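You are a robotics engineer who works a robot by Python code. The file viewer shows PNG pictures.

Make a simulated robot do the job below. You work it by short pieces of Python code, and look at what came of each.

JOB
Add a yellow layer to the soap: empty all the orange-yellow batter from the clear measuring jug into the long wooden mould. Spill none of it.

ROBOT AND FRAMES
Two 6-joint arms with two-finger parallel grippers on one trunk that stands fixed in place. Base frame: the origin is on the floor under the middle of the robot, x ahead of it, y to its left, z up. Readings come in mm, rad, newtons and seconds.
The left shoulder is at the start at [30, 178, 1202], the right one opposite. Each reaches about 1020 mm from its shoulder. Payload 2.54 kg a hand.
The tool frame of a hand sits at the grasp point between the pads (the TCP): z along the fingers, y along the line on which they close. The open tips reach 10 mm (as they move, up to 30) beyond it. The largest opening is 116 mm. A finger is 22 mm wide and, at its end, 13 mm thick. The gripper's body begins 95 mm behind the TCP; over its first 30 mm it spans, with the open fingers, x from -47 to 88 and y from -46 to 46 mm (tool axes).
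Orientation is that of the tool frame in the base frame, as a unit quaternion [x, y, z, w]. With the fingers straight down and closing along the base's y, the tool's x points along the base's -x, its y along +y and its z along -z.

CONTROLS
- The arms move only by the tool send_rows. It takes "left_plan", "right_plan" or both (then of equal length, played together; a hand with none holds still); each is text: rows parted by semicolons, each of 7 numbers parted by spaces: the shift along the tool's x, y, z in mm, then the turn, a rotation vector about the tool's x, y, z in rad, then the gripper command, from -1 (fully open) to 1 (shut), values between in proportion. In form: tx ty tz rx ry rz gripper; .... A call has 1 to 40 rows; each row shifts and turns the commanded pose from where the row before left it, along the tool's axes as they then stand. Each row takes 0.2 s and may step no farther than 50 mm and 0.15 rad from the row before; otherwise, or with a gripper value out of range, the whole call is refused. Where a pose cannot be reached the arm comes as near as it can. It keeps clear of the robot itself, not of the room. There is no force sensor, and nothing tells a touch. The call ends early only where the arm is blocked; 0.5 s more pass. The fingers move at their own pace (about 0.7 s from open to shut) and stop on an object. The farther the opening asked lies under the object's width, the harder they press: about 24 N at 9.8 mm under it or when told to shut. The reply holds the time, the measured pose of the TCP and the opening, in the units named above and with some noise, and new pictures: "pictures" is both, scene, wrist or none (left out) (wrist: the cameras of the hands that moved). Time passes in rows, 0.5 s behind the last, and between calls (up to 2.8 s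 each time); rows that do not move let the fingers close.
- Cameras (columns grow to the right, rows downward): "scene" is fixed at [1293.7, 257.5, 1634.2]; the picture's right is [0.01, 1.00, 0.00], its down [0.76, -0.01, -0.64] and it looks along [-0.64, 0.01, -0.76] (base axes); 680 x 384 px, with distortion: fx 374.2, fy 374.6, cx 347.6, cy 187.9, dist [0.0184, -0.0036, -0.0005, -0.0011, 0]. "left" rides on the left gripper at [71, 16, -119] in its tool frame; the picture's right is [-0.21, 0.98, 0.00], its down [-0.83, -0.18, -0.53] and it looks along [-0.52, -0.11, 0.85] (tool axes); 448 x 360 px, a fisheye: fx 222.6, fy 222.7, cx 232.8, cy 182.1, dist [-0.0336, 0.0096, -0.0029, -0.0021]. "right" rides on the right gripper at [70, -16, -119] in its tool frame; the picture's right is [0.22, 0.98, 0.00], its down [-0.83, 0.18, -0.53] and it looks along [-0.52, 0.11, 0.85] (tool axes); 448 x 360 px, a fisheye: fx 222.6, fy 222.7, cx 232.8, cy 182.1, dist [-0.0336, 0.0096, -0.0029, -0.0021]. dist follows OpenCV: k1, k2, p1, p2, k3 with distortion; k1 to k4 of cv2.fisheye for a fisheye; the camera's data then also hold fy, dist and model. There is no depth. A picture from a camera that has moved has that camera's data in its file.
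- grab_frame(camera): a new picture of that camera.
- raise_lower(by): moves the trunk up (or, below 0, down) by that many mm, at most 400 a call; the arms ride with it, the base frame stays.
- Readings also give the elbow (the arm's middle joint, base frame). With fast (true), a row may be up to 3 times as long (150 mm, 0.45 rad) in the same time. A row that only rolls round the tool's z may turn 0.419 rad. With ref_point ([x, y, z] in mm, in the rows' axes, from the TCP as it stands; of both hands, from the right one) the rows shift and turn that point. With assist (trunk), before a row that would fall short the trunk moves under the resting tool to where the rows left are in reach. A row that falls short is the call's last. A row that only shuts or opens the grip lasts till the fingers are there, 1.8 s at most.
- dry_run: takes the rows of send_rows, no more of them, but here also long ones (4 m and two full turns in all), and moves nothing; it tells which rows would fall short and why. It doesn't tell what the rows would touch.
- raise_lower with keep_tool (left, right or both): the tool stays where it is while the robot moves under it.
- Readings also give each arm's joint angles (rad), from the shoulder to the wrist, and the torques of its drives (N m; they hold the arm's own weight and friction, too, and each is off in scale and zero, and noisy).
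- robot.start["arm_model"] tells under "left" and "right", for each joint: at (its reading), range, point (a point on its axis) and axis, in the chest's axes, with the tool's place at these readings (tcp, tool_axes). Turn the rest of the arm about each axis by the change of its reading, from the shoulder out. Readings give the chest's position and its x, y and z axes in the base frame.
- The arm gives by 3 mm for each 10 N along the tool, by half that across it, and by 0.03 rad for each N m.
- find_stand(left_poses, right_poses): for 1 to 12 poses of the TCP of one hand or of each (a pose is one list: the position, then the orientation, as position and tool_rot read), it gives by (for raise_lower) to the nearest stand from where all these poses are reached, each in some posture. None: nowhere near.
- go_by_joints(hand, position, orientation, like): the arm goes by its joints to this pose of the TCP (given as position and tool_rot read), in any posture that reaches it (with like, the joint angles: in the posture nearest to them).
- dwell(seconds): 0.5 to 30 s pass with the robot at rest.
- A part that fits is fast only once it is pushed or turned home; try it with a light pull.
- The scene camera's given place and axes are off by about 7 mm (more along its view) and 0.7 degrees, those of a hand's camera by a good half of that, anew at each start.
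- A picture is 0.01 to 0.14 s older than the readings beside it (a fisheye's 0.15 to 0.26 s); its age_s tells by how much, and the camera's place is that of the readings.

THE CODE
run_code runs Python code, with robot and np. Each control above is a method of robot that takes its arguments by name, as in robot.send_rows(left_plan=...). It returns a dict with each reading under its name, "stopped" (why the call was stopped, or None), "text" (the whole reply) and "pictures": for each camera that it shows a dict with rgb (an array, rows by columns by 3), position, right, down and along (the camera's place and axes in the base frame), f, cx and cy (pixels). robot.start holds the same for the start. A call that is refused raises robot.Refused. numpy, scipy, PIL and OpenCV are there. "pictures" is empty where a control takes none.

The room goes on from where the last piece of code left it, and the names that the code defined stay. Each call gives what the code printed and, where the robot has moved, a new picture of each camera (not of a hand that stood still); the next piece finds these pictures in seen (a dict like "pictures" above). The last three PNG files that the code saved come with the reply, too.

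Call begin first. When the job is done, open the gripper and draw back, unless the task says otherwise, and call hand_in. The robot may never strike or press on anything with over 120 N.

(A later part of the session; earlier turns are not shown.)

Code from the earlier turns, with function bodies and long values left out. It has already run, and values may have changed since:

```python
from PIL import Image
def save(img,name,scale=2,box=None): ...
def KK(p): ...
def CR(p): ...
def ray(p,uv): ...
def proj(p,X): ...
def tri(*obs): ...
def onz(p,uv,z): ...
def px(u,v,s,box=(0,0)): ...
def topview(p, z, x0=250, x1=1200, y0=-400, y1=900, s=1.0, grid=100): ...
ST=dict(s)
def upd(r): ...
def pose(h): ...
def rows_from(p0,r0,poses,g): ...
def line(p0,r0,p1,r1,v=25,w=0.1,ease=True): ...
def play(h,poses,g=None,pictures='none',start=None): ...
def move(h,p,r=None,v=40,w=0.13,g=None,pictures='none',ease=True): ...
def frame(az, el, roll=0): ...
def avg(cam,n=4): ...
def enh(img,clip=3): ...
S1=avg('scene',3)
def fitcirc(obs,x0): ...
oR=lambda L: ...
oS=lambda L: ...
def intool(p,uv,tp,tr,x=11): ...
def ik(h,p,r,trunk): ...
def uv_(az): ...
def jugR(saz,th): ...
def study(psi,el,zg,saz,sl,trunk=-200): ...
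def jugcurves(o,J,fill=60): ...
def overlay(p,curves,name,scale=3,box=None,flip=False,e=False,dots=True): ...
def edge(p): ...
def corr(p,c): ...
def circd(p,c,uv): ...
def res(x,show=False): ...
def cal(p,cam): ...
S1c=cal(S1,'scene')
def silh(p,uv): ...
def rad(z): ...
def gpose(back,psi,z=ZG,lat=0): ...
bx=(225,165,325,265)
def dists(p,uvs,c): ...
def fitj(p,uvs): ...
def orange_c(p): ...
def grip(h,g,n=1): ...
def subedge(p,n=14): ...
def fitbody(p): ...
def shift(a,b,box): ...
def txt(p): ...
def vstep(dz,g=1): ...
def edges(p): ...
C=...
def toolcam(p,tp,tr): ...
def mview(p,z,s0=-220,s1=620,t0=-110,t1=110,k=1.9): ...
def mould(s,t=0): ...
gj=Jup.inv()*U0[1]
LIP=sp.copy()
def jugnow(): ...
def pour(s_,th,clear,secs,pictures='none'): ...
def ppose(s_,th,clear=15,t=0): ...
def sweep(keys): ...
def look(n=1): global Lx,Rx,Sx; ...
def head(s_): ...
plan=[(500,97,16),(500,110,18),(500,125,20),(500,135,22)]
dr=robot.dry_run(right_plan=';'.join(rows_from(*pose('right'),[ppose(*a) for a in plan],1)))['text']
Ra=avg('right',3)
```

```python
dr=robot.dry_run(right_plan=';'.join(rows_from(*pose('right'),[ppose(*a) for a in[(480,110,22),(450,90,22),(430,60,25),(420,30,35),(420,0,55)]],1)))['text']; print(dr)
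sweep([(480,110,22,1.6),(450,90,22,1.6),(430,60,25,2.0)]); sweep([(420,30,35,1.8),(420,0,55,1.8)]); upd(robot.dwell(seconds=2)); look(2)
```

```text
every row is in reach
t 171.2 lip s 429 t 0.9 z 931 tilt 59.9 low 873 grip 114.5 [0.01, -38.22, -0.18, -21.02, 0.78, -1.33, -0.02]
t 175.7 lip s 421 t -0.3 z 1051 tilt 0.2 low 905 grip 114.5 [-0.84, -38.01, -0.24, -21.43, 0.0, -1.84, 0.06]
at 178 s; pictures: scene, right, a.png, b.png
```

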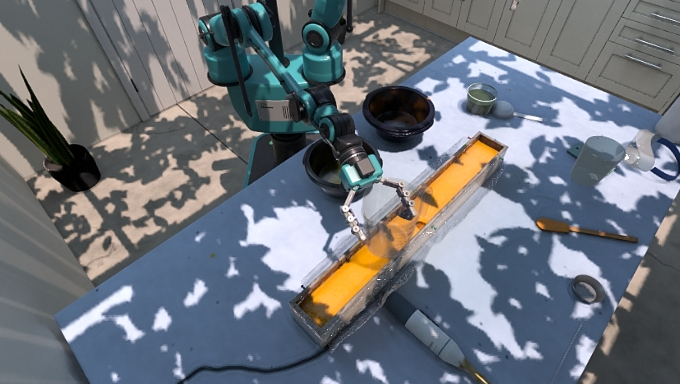

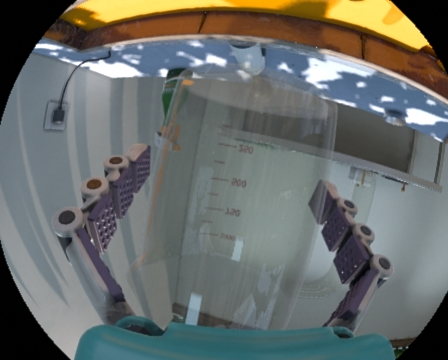

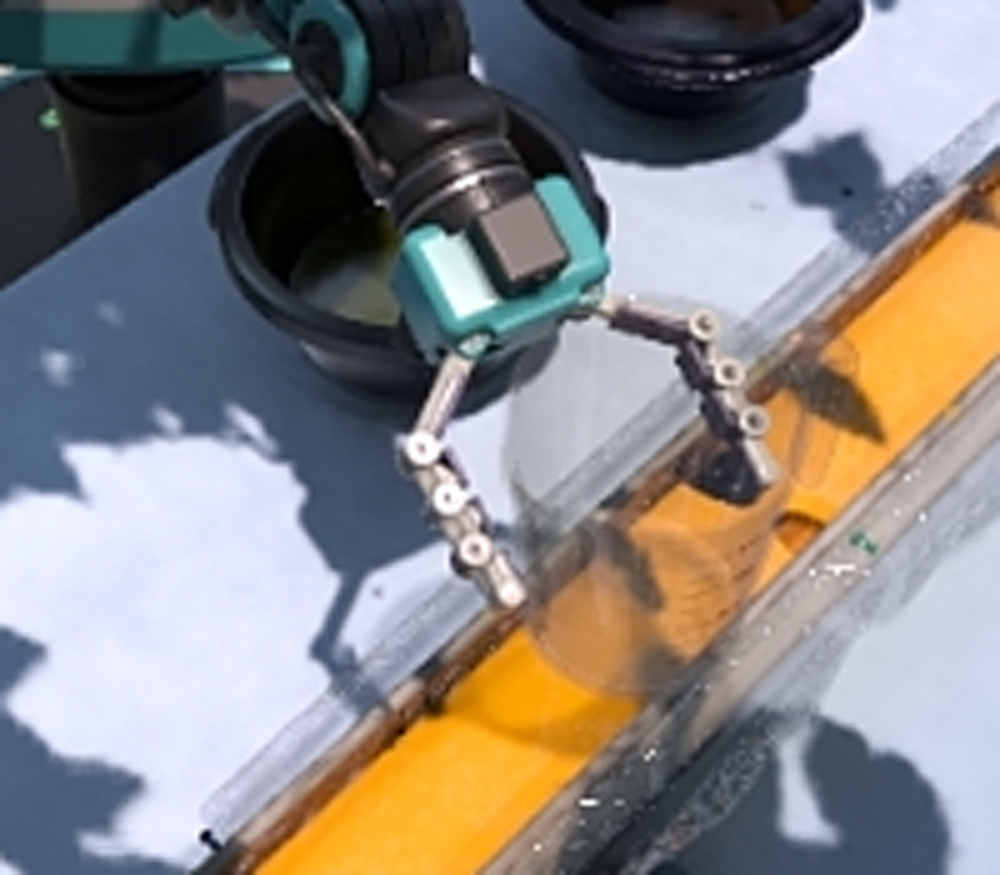

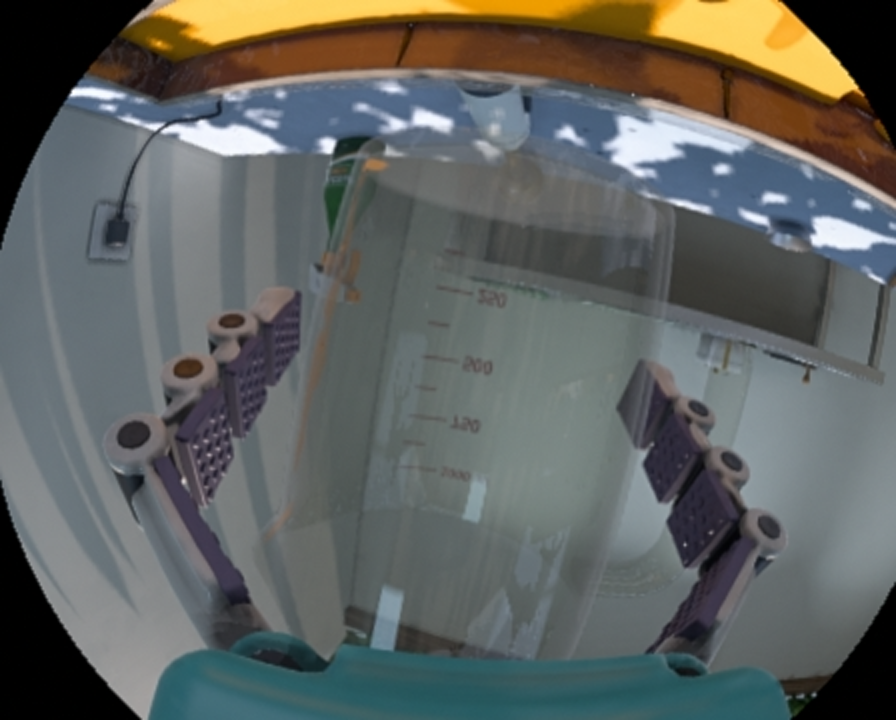

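```python
rr=jugR(-96,0)*gj
move('right',[744,60,965],rr,v=35,w=.08)
move('right',[744,60,835],rr,v=20)
C5=avg('right',2); print(ST['right_joint torques'])
save(np.concatenate([C['rgb'],C5['rgb']],1),'a.png',2)
```

```text
right at [745.5  59.  965.3] err [ 1.5 -1.   0.3] rot err 0.007 grip 114.5 q [-0.499, 0.593, 0.0, 2.232, -0.965, 0.733, 1.101] t 181.1
right at [741.8  58.3 834.8] err [-2.2 -1.7 -0.2] rot err 0.005 grip 114.5 q [-0.506, 0.86, 0.0, 2.534, -0.977, 0.744, 1.115] t 183.7
[-0.77, -28.98, -0.11, -15.05, -1.35, -1.08, 0.06]
at 185 s; pictures: scene, right, a.png
```

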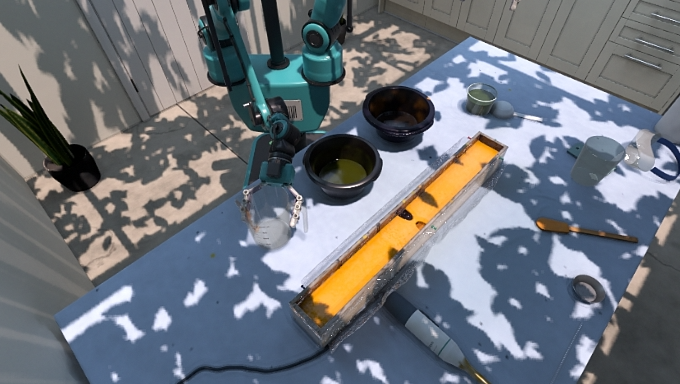

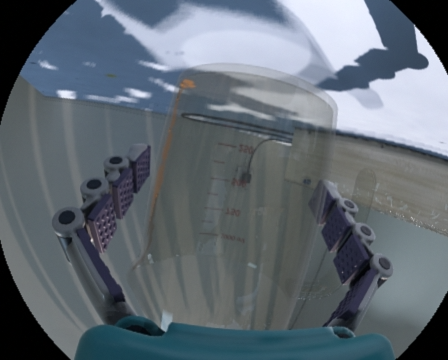

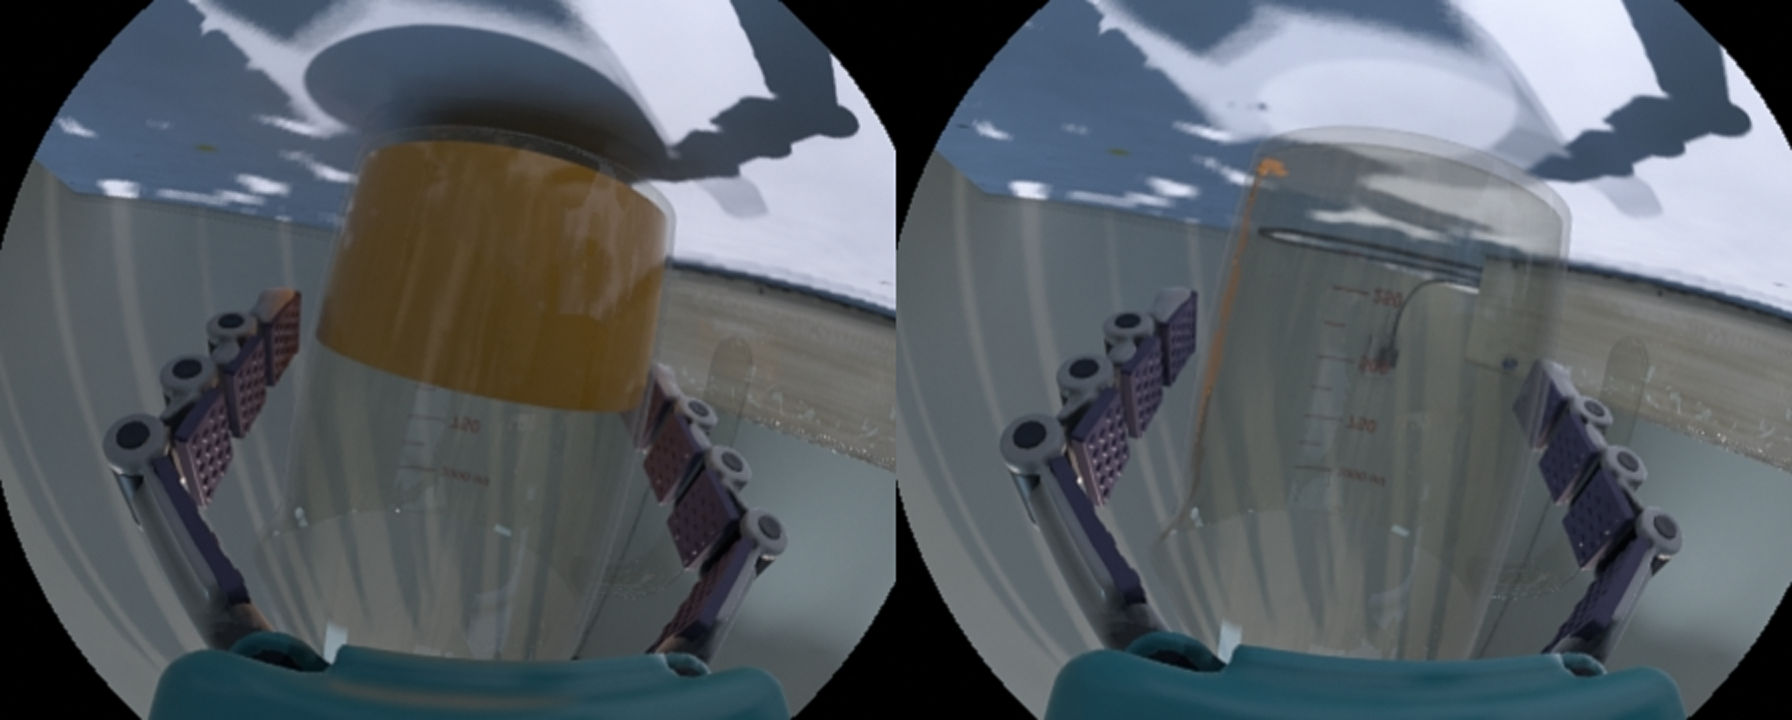

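```python
for dz in(-8,-3,-2,-2,-1.5,-1.5):
    vstep(dz); q=ST['right_joint torques']; print(ST['right_position'],ST['right_grip_width'],q)
    if q[4]>-0.95: break
C6=avg('right',2); save(C6['rgb'],'a.png',2)
```

```text
[742.3, 58.6, 826.4] 114.5 [-0.11, -29.37, 0.27, -14.12, -1.3, -1.08, 0.03]
[742.8, 59.7, 824.0] 114.5 [0.33, -29.13, -0.02, -13.95, -1.54, -1.16, 0.2]
[742.5, 60.3, 821.6] 114.5 [-0.18, -28.71, 0.1, -13.74, -1.51, -1.16, 0.15]
[741.9, 59.1, 819.9] 114.5 [0.19, -29.29, 0.11, -13.97, -1.42, -1.1, 0.02]
[741.7, 59.4, 819.6] 114.5 [-1.3, -26.61, -0.33, -12.54, -0.02, -0.73, 0.01]
at 190 s; pictures: scene, right, a.png
```

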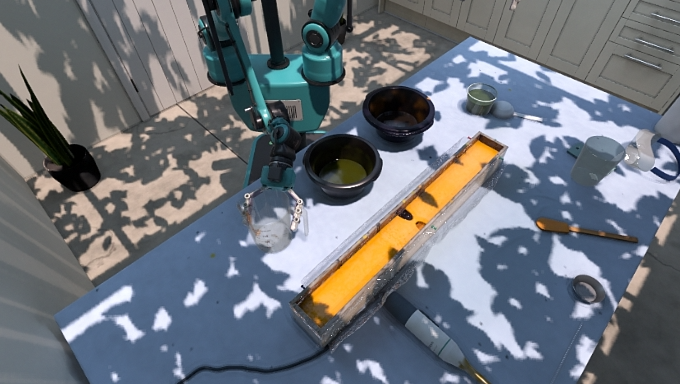

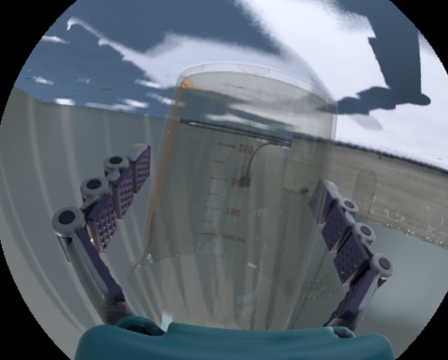

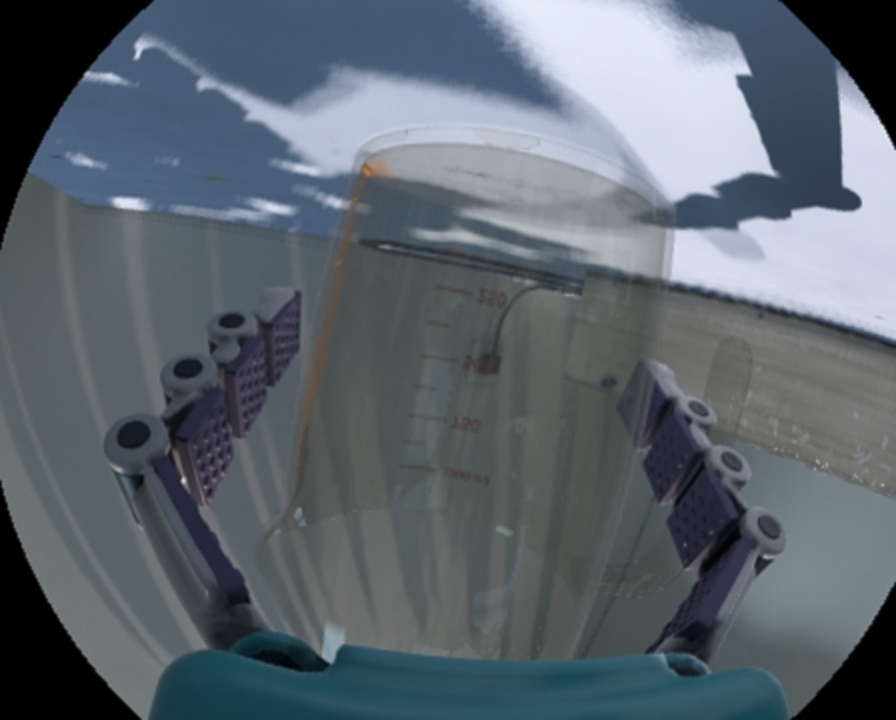

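```python
grip('right',-1.0); upd(robot.dwell(seconds=0.6)); print(ST['right_grip_width'],ST['right_joint torques'])
vstep(-3,-1); print(ST['right_position'],ST['right_joint torques']); vstep(-2,-1); print(ST['right_position'],ST['right_joint torques'])
Sa=avg('scene',3); Ca=avg('right',2)
tp,tr=pose('right'); move('right',tp-14*uv_(-8),v=3)
Sb=avg('scene',3); Cb=avg('right',2)
save(np.concatenate([Ca['rgb'],Cb['rgb']],1),'a.png',2)
save(np.concatenate([enh(q['rgb'][bx[1]:bx[3],bx[0]:bx[2]],2) for q in(S1,Sa,Sb)],1),'b.png',6)
```

```text
116.0 [-0.15, -29.16, 0.33, -13.75, -1.24, -0.97, 0.0]
[742.1, 59.4, 814.6] [0.29, -28.53, 0.11, -13.49, -1.24, -1.0, 0.07]
[743.8, 60.4, 813.8] [-0.15, -28.73, -0.17, -13.39, -1.34, -0.92, 0.07]
right at [729.9  62.2 813.4] err [-0.036 -0.148 -0.4  ] rot err 0.000 grip 116.0 q [-0.522, 0.904, 0.0, 2.604, -0.997, 0.756, 1.134] t 195.4
at 195 s; pictures: scene, right, a.png, b.png
```

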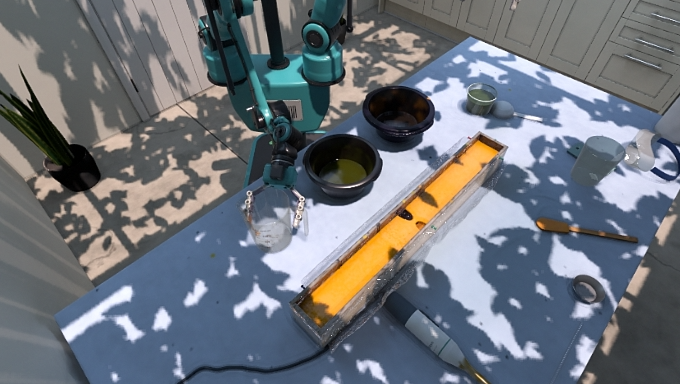

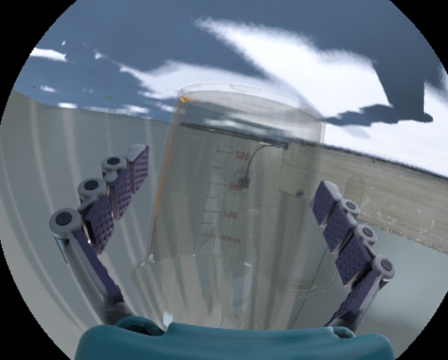

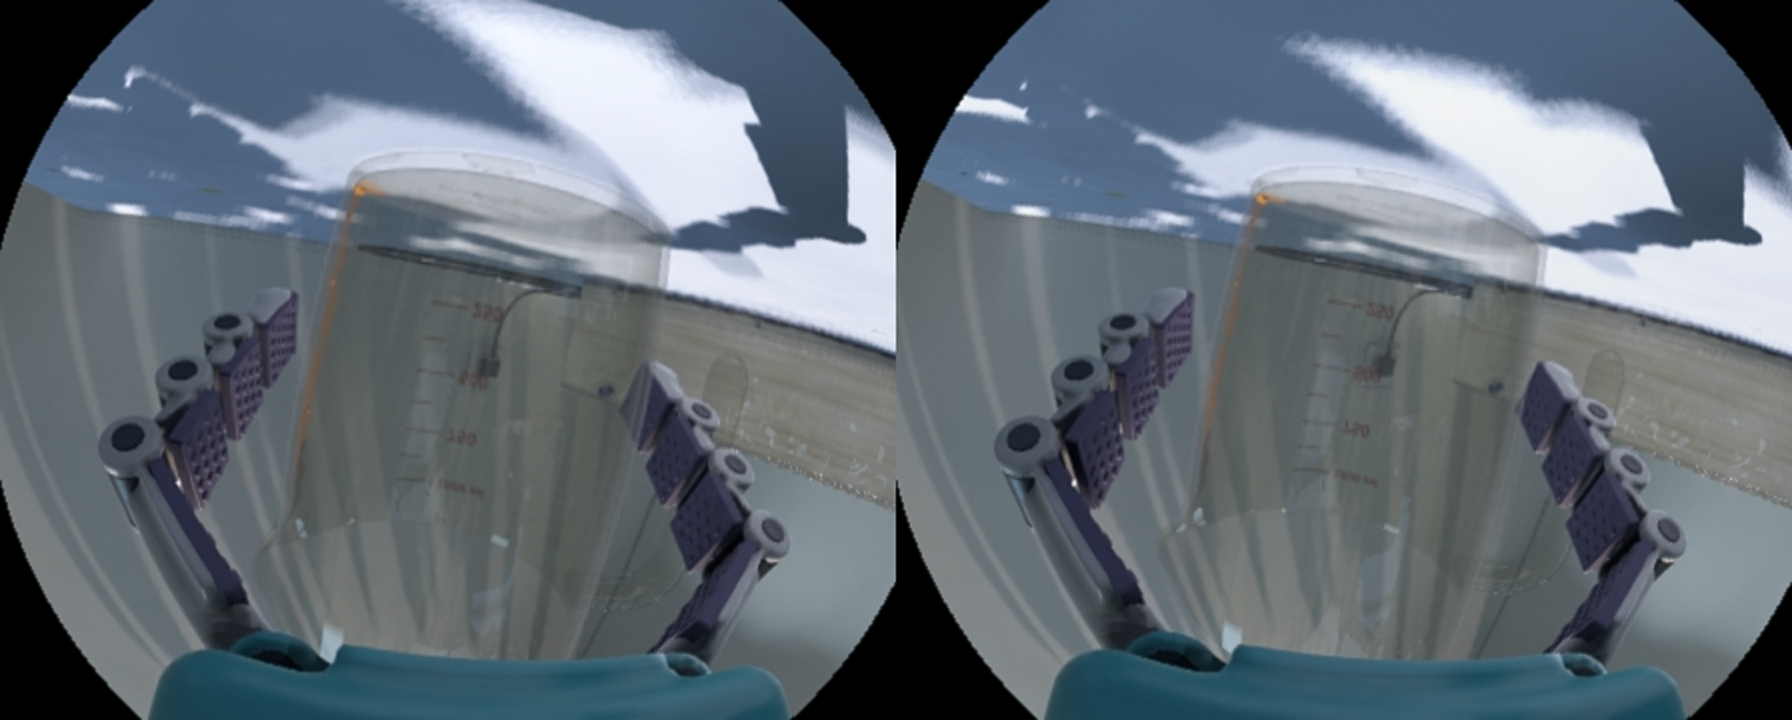

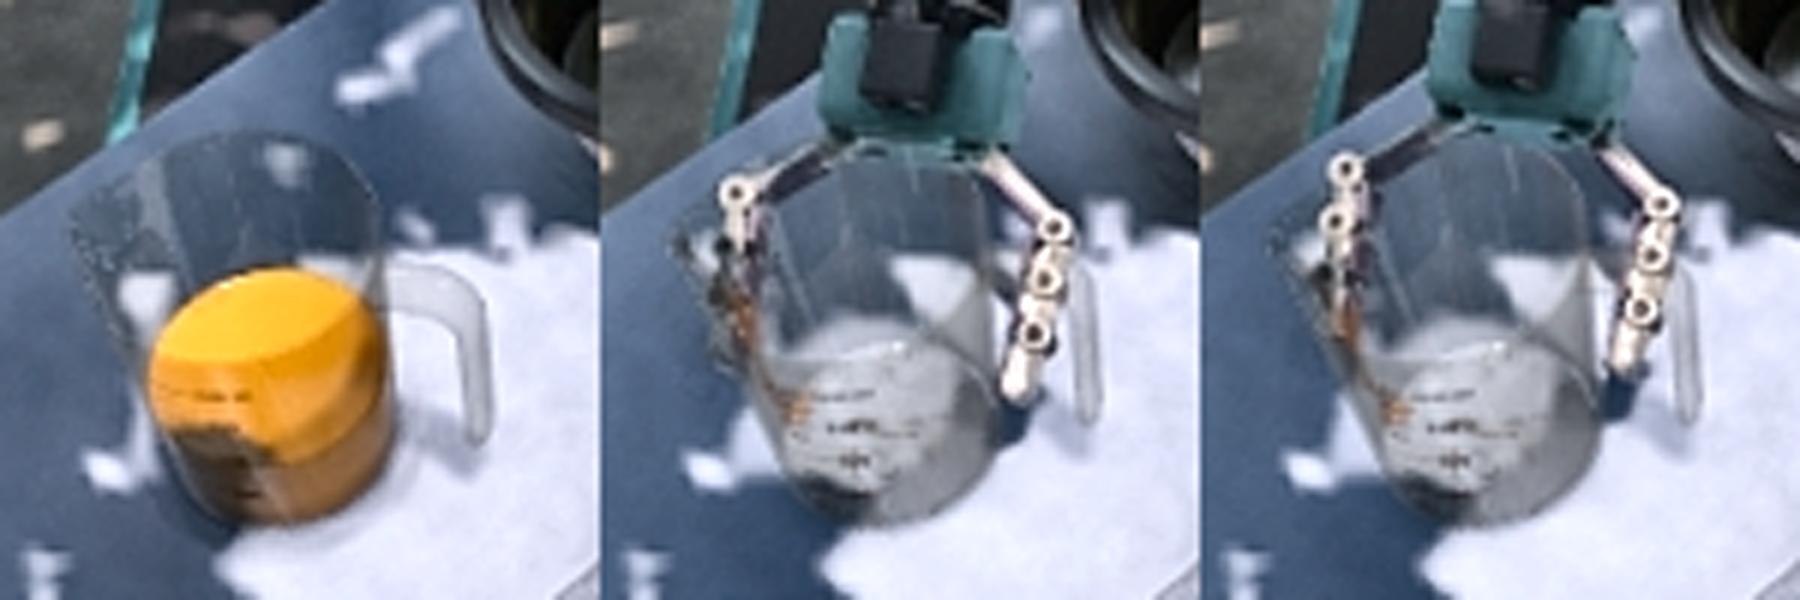

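```python
JC=np.array([747.,59.5])
p0,r0=pose('right')
path=line(p0,r0,*gpose(35,-8,815),v=8,w=.05); path+=line(*path[-1],*gpose(65,-1,820),v=12,w=.05); path+=line(*path[-1],*gpose(85,4,840),v=15,w=.05); path+=line(*path[-1],*gpose(110,8,900),v=25,w=.05)
play('right',path); print(ST['right_position'])
move('right',[630,20,1020],frame(10,40))
r=upd(robot.raise_lower(by=150)); print(r['stopped'],ST['right_position'],ST['left_position'])
move('left',[640,520,1090],frame(0,85))
La=avg('left',3); Sf=avg('scene',4)
save(Sf['rgb'],'a.png',2.5); save(La['rgb'],'b.png',3)
Image.fromarray(np.concatenate([mview(S1c,800,t0=-150,t1=150),mview(cal(Sf,'scene'),800,t0=-150,t1=150)],0)).save('c.png')
```

```text
[635.6, 44.0, 901.1]
right at [ 630.1   19.5 1019.4] err [ 0.1 -0.5 -0.6] rot err 0.003 grip 116.0 q [-0.374, 0.141, 0.0, 2.018, -0.229, 0.717, 0.307] t 200.4
None [631.5, 21.0, 1168.9] [310.2, 630.3, 1340.8]
left at [ 640.5  518.9 1091.7] err [ 0.5 -1.1  1.7] rot err 0.007 grip 115.9 q [0.527, 0.789, 0.0, 1.653, 0.049, 1.492, -0.529] t 206.6
at 207 s; pictures: scene, right, left, a.png, b.png, c.png
```

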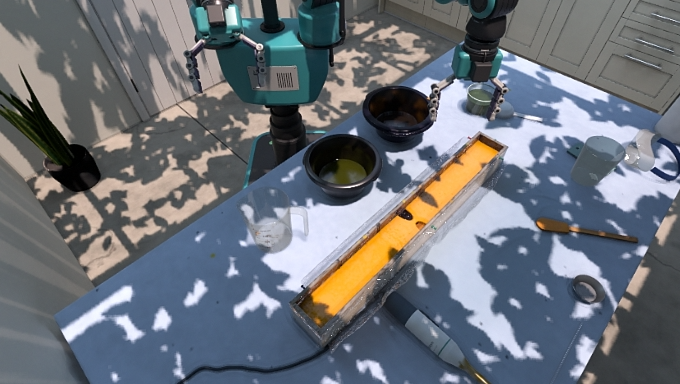

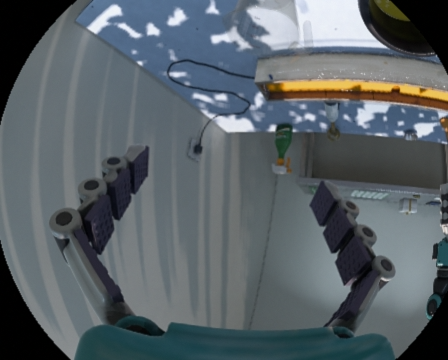

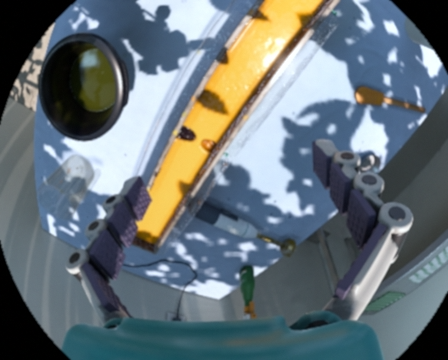

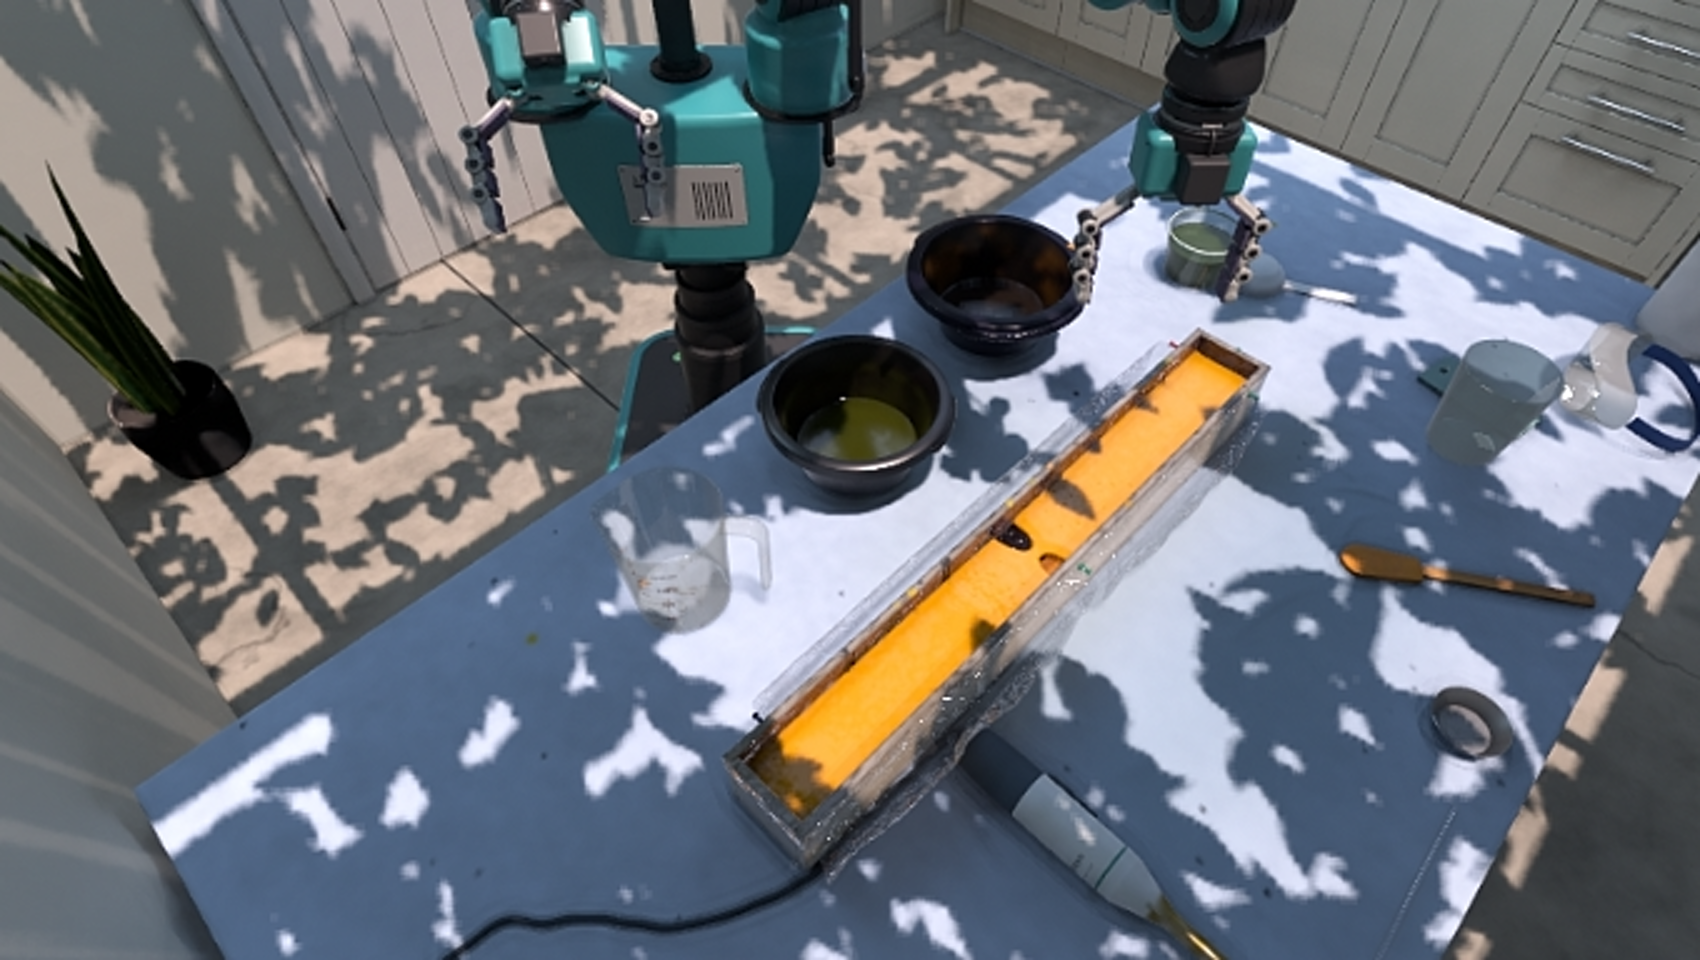

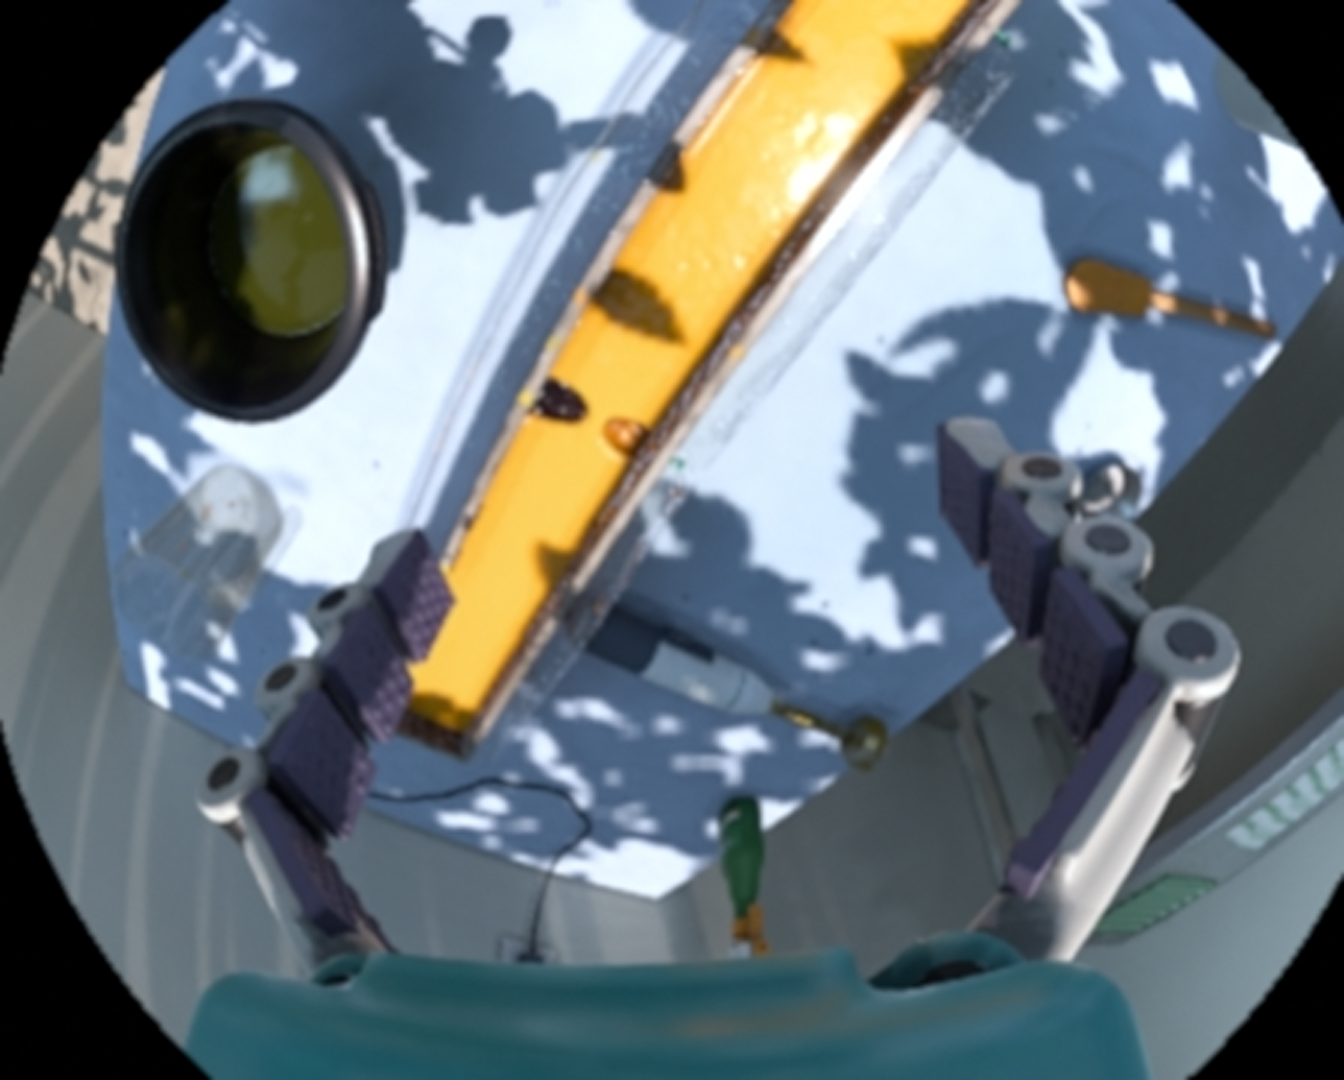

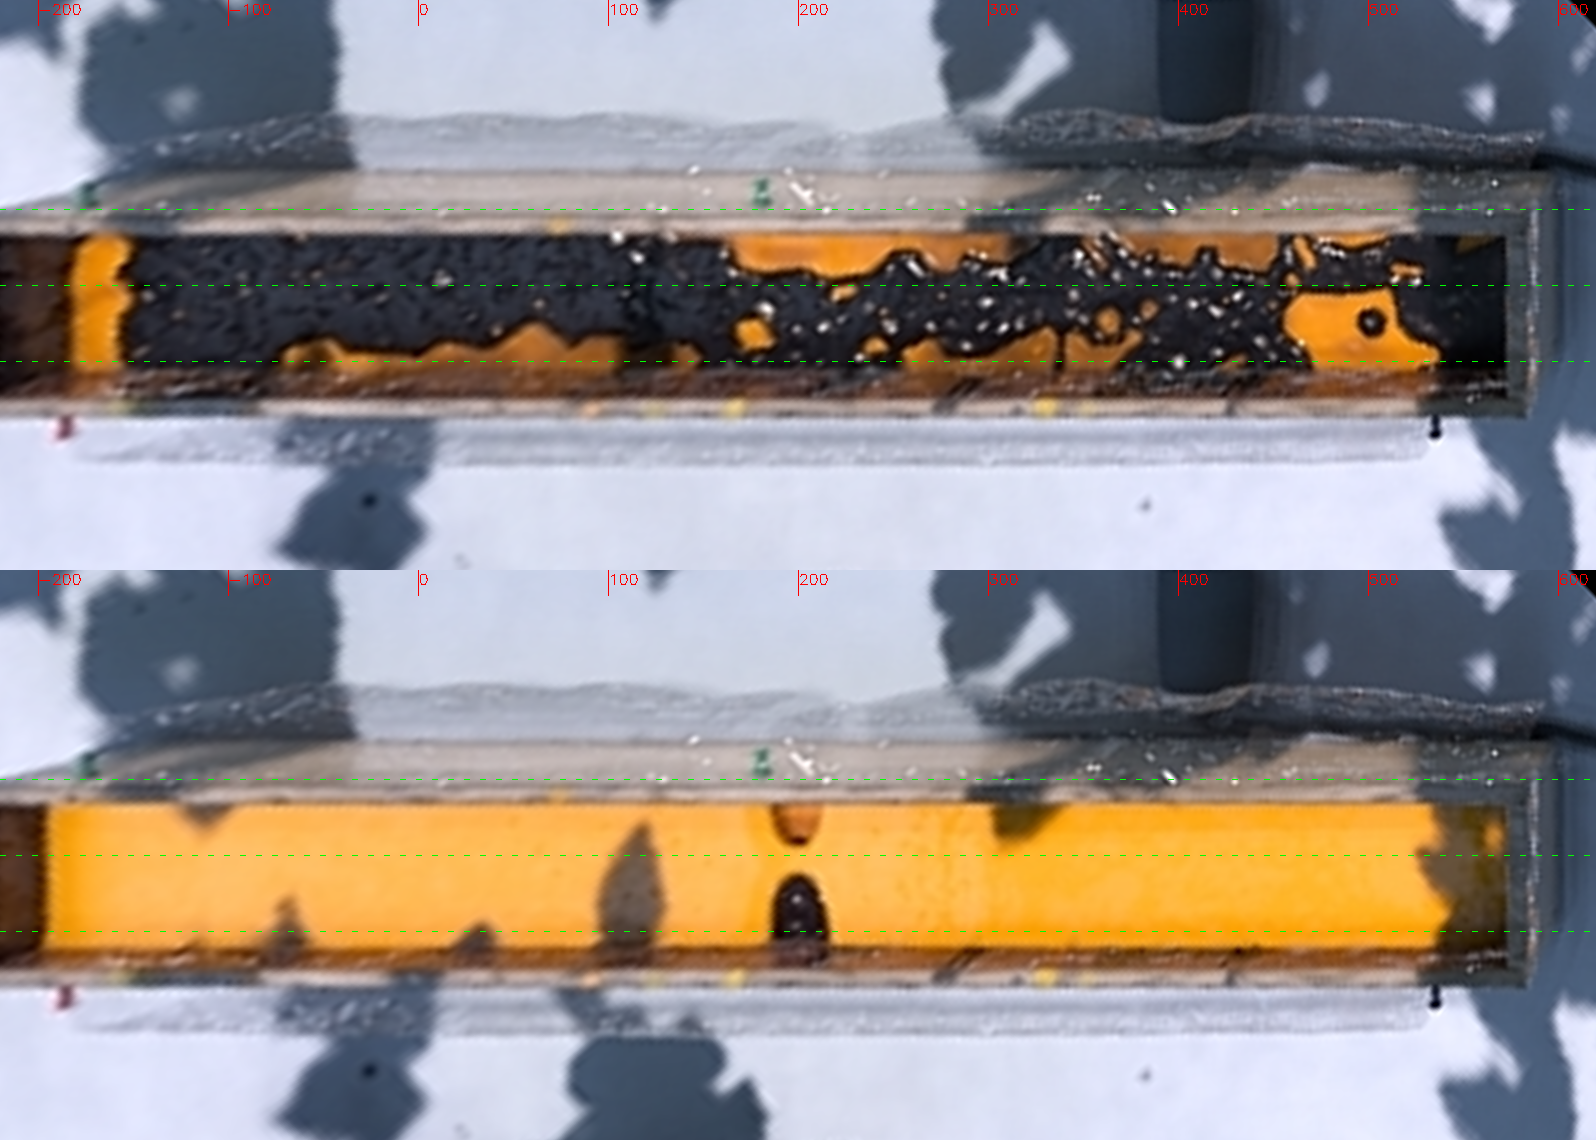

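```python
move('left',[400,400,1150],frame(0,90)); print(ST['left_grip_width'],ST['right_grip_width'],ST['right_position'])
```

```text
left at [ 398.3  399.2 1149.3] err [-1.7 -0.8 -0.7] rot err 0.011 grip 115.9 q [0.539, 0.021, 0.0, 1.798, -0.002, 1.559, -0.539] t 209.2
115.9 116.0 [630.3, 17.4, 1168.2]
at 209 s; pictures: scene, left
```

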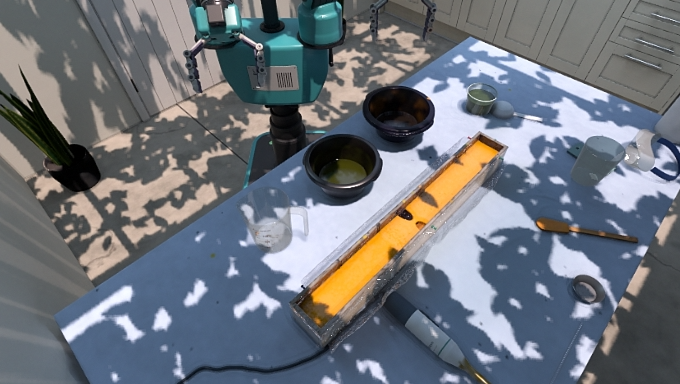

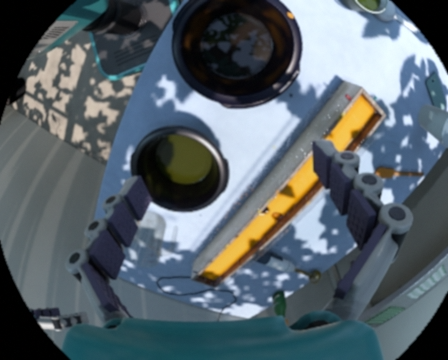

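Request:
hand_in()

```text
Handed in.
```

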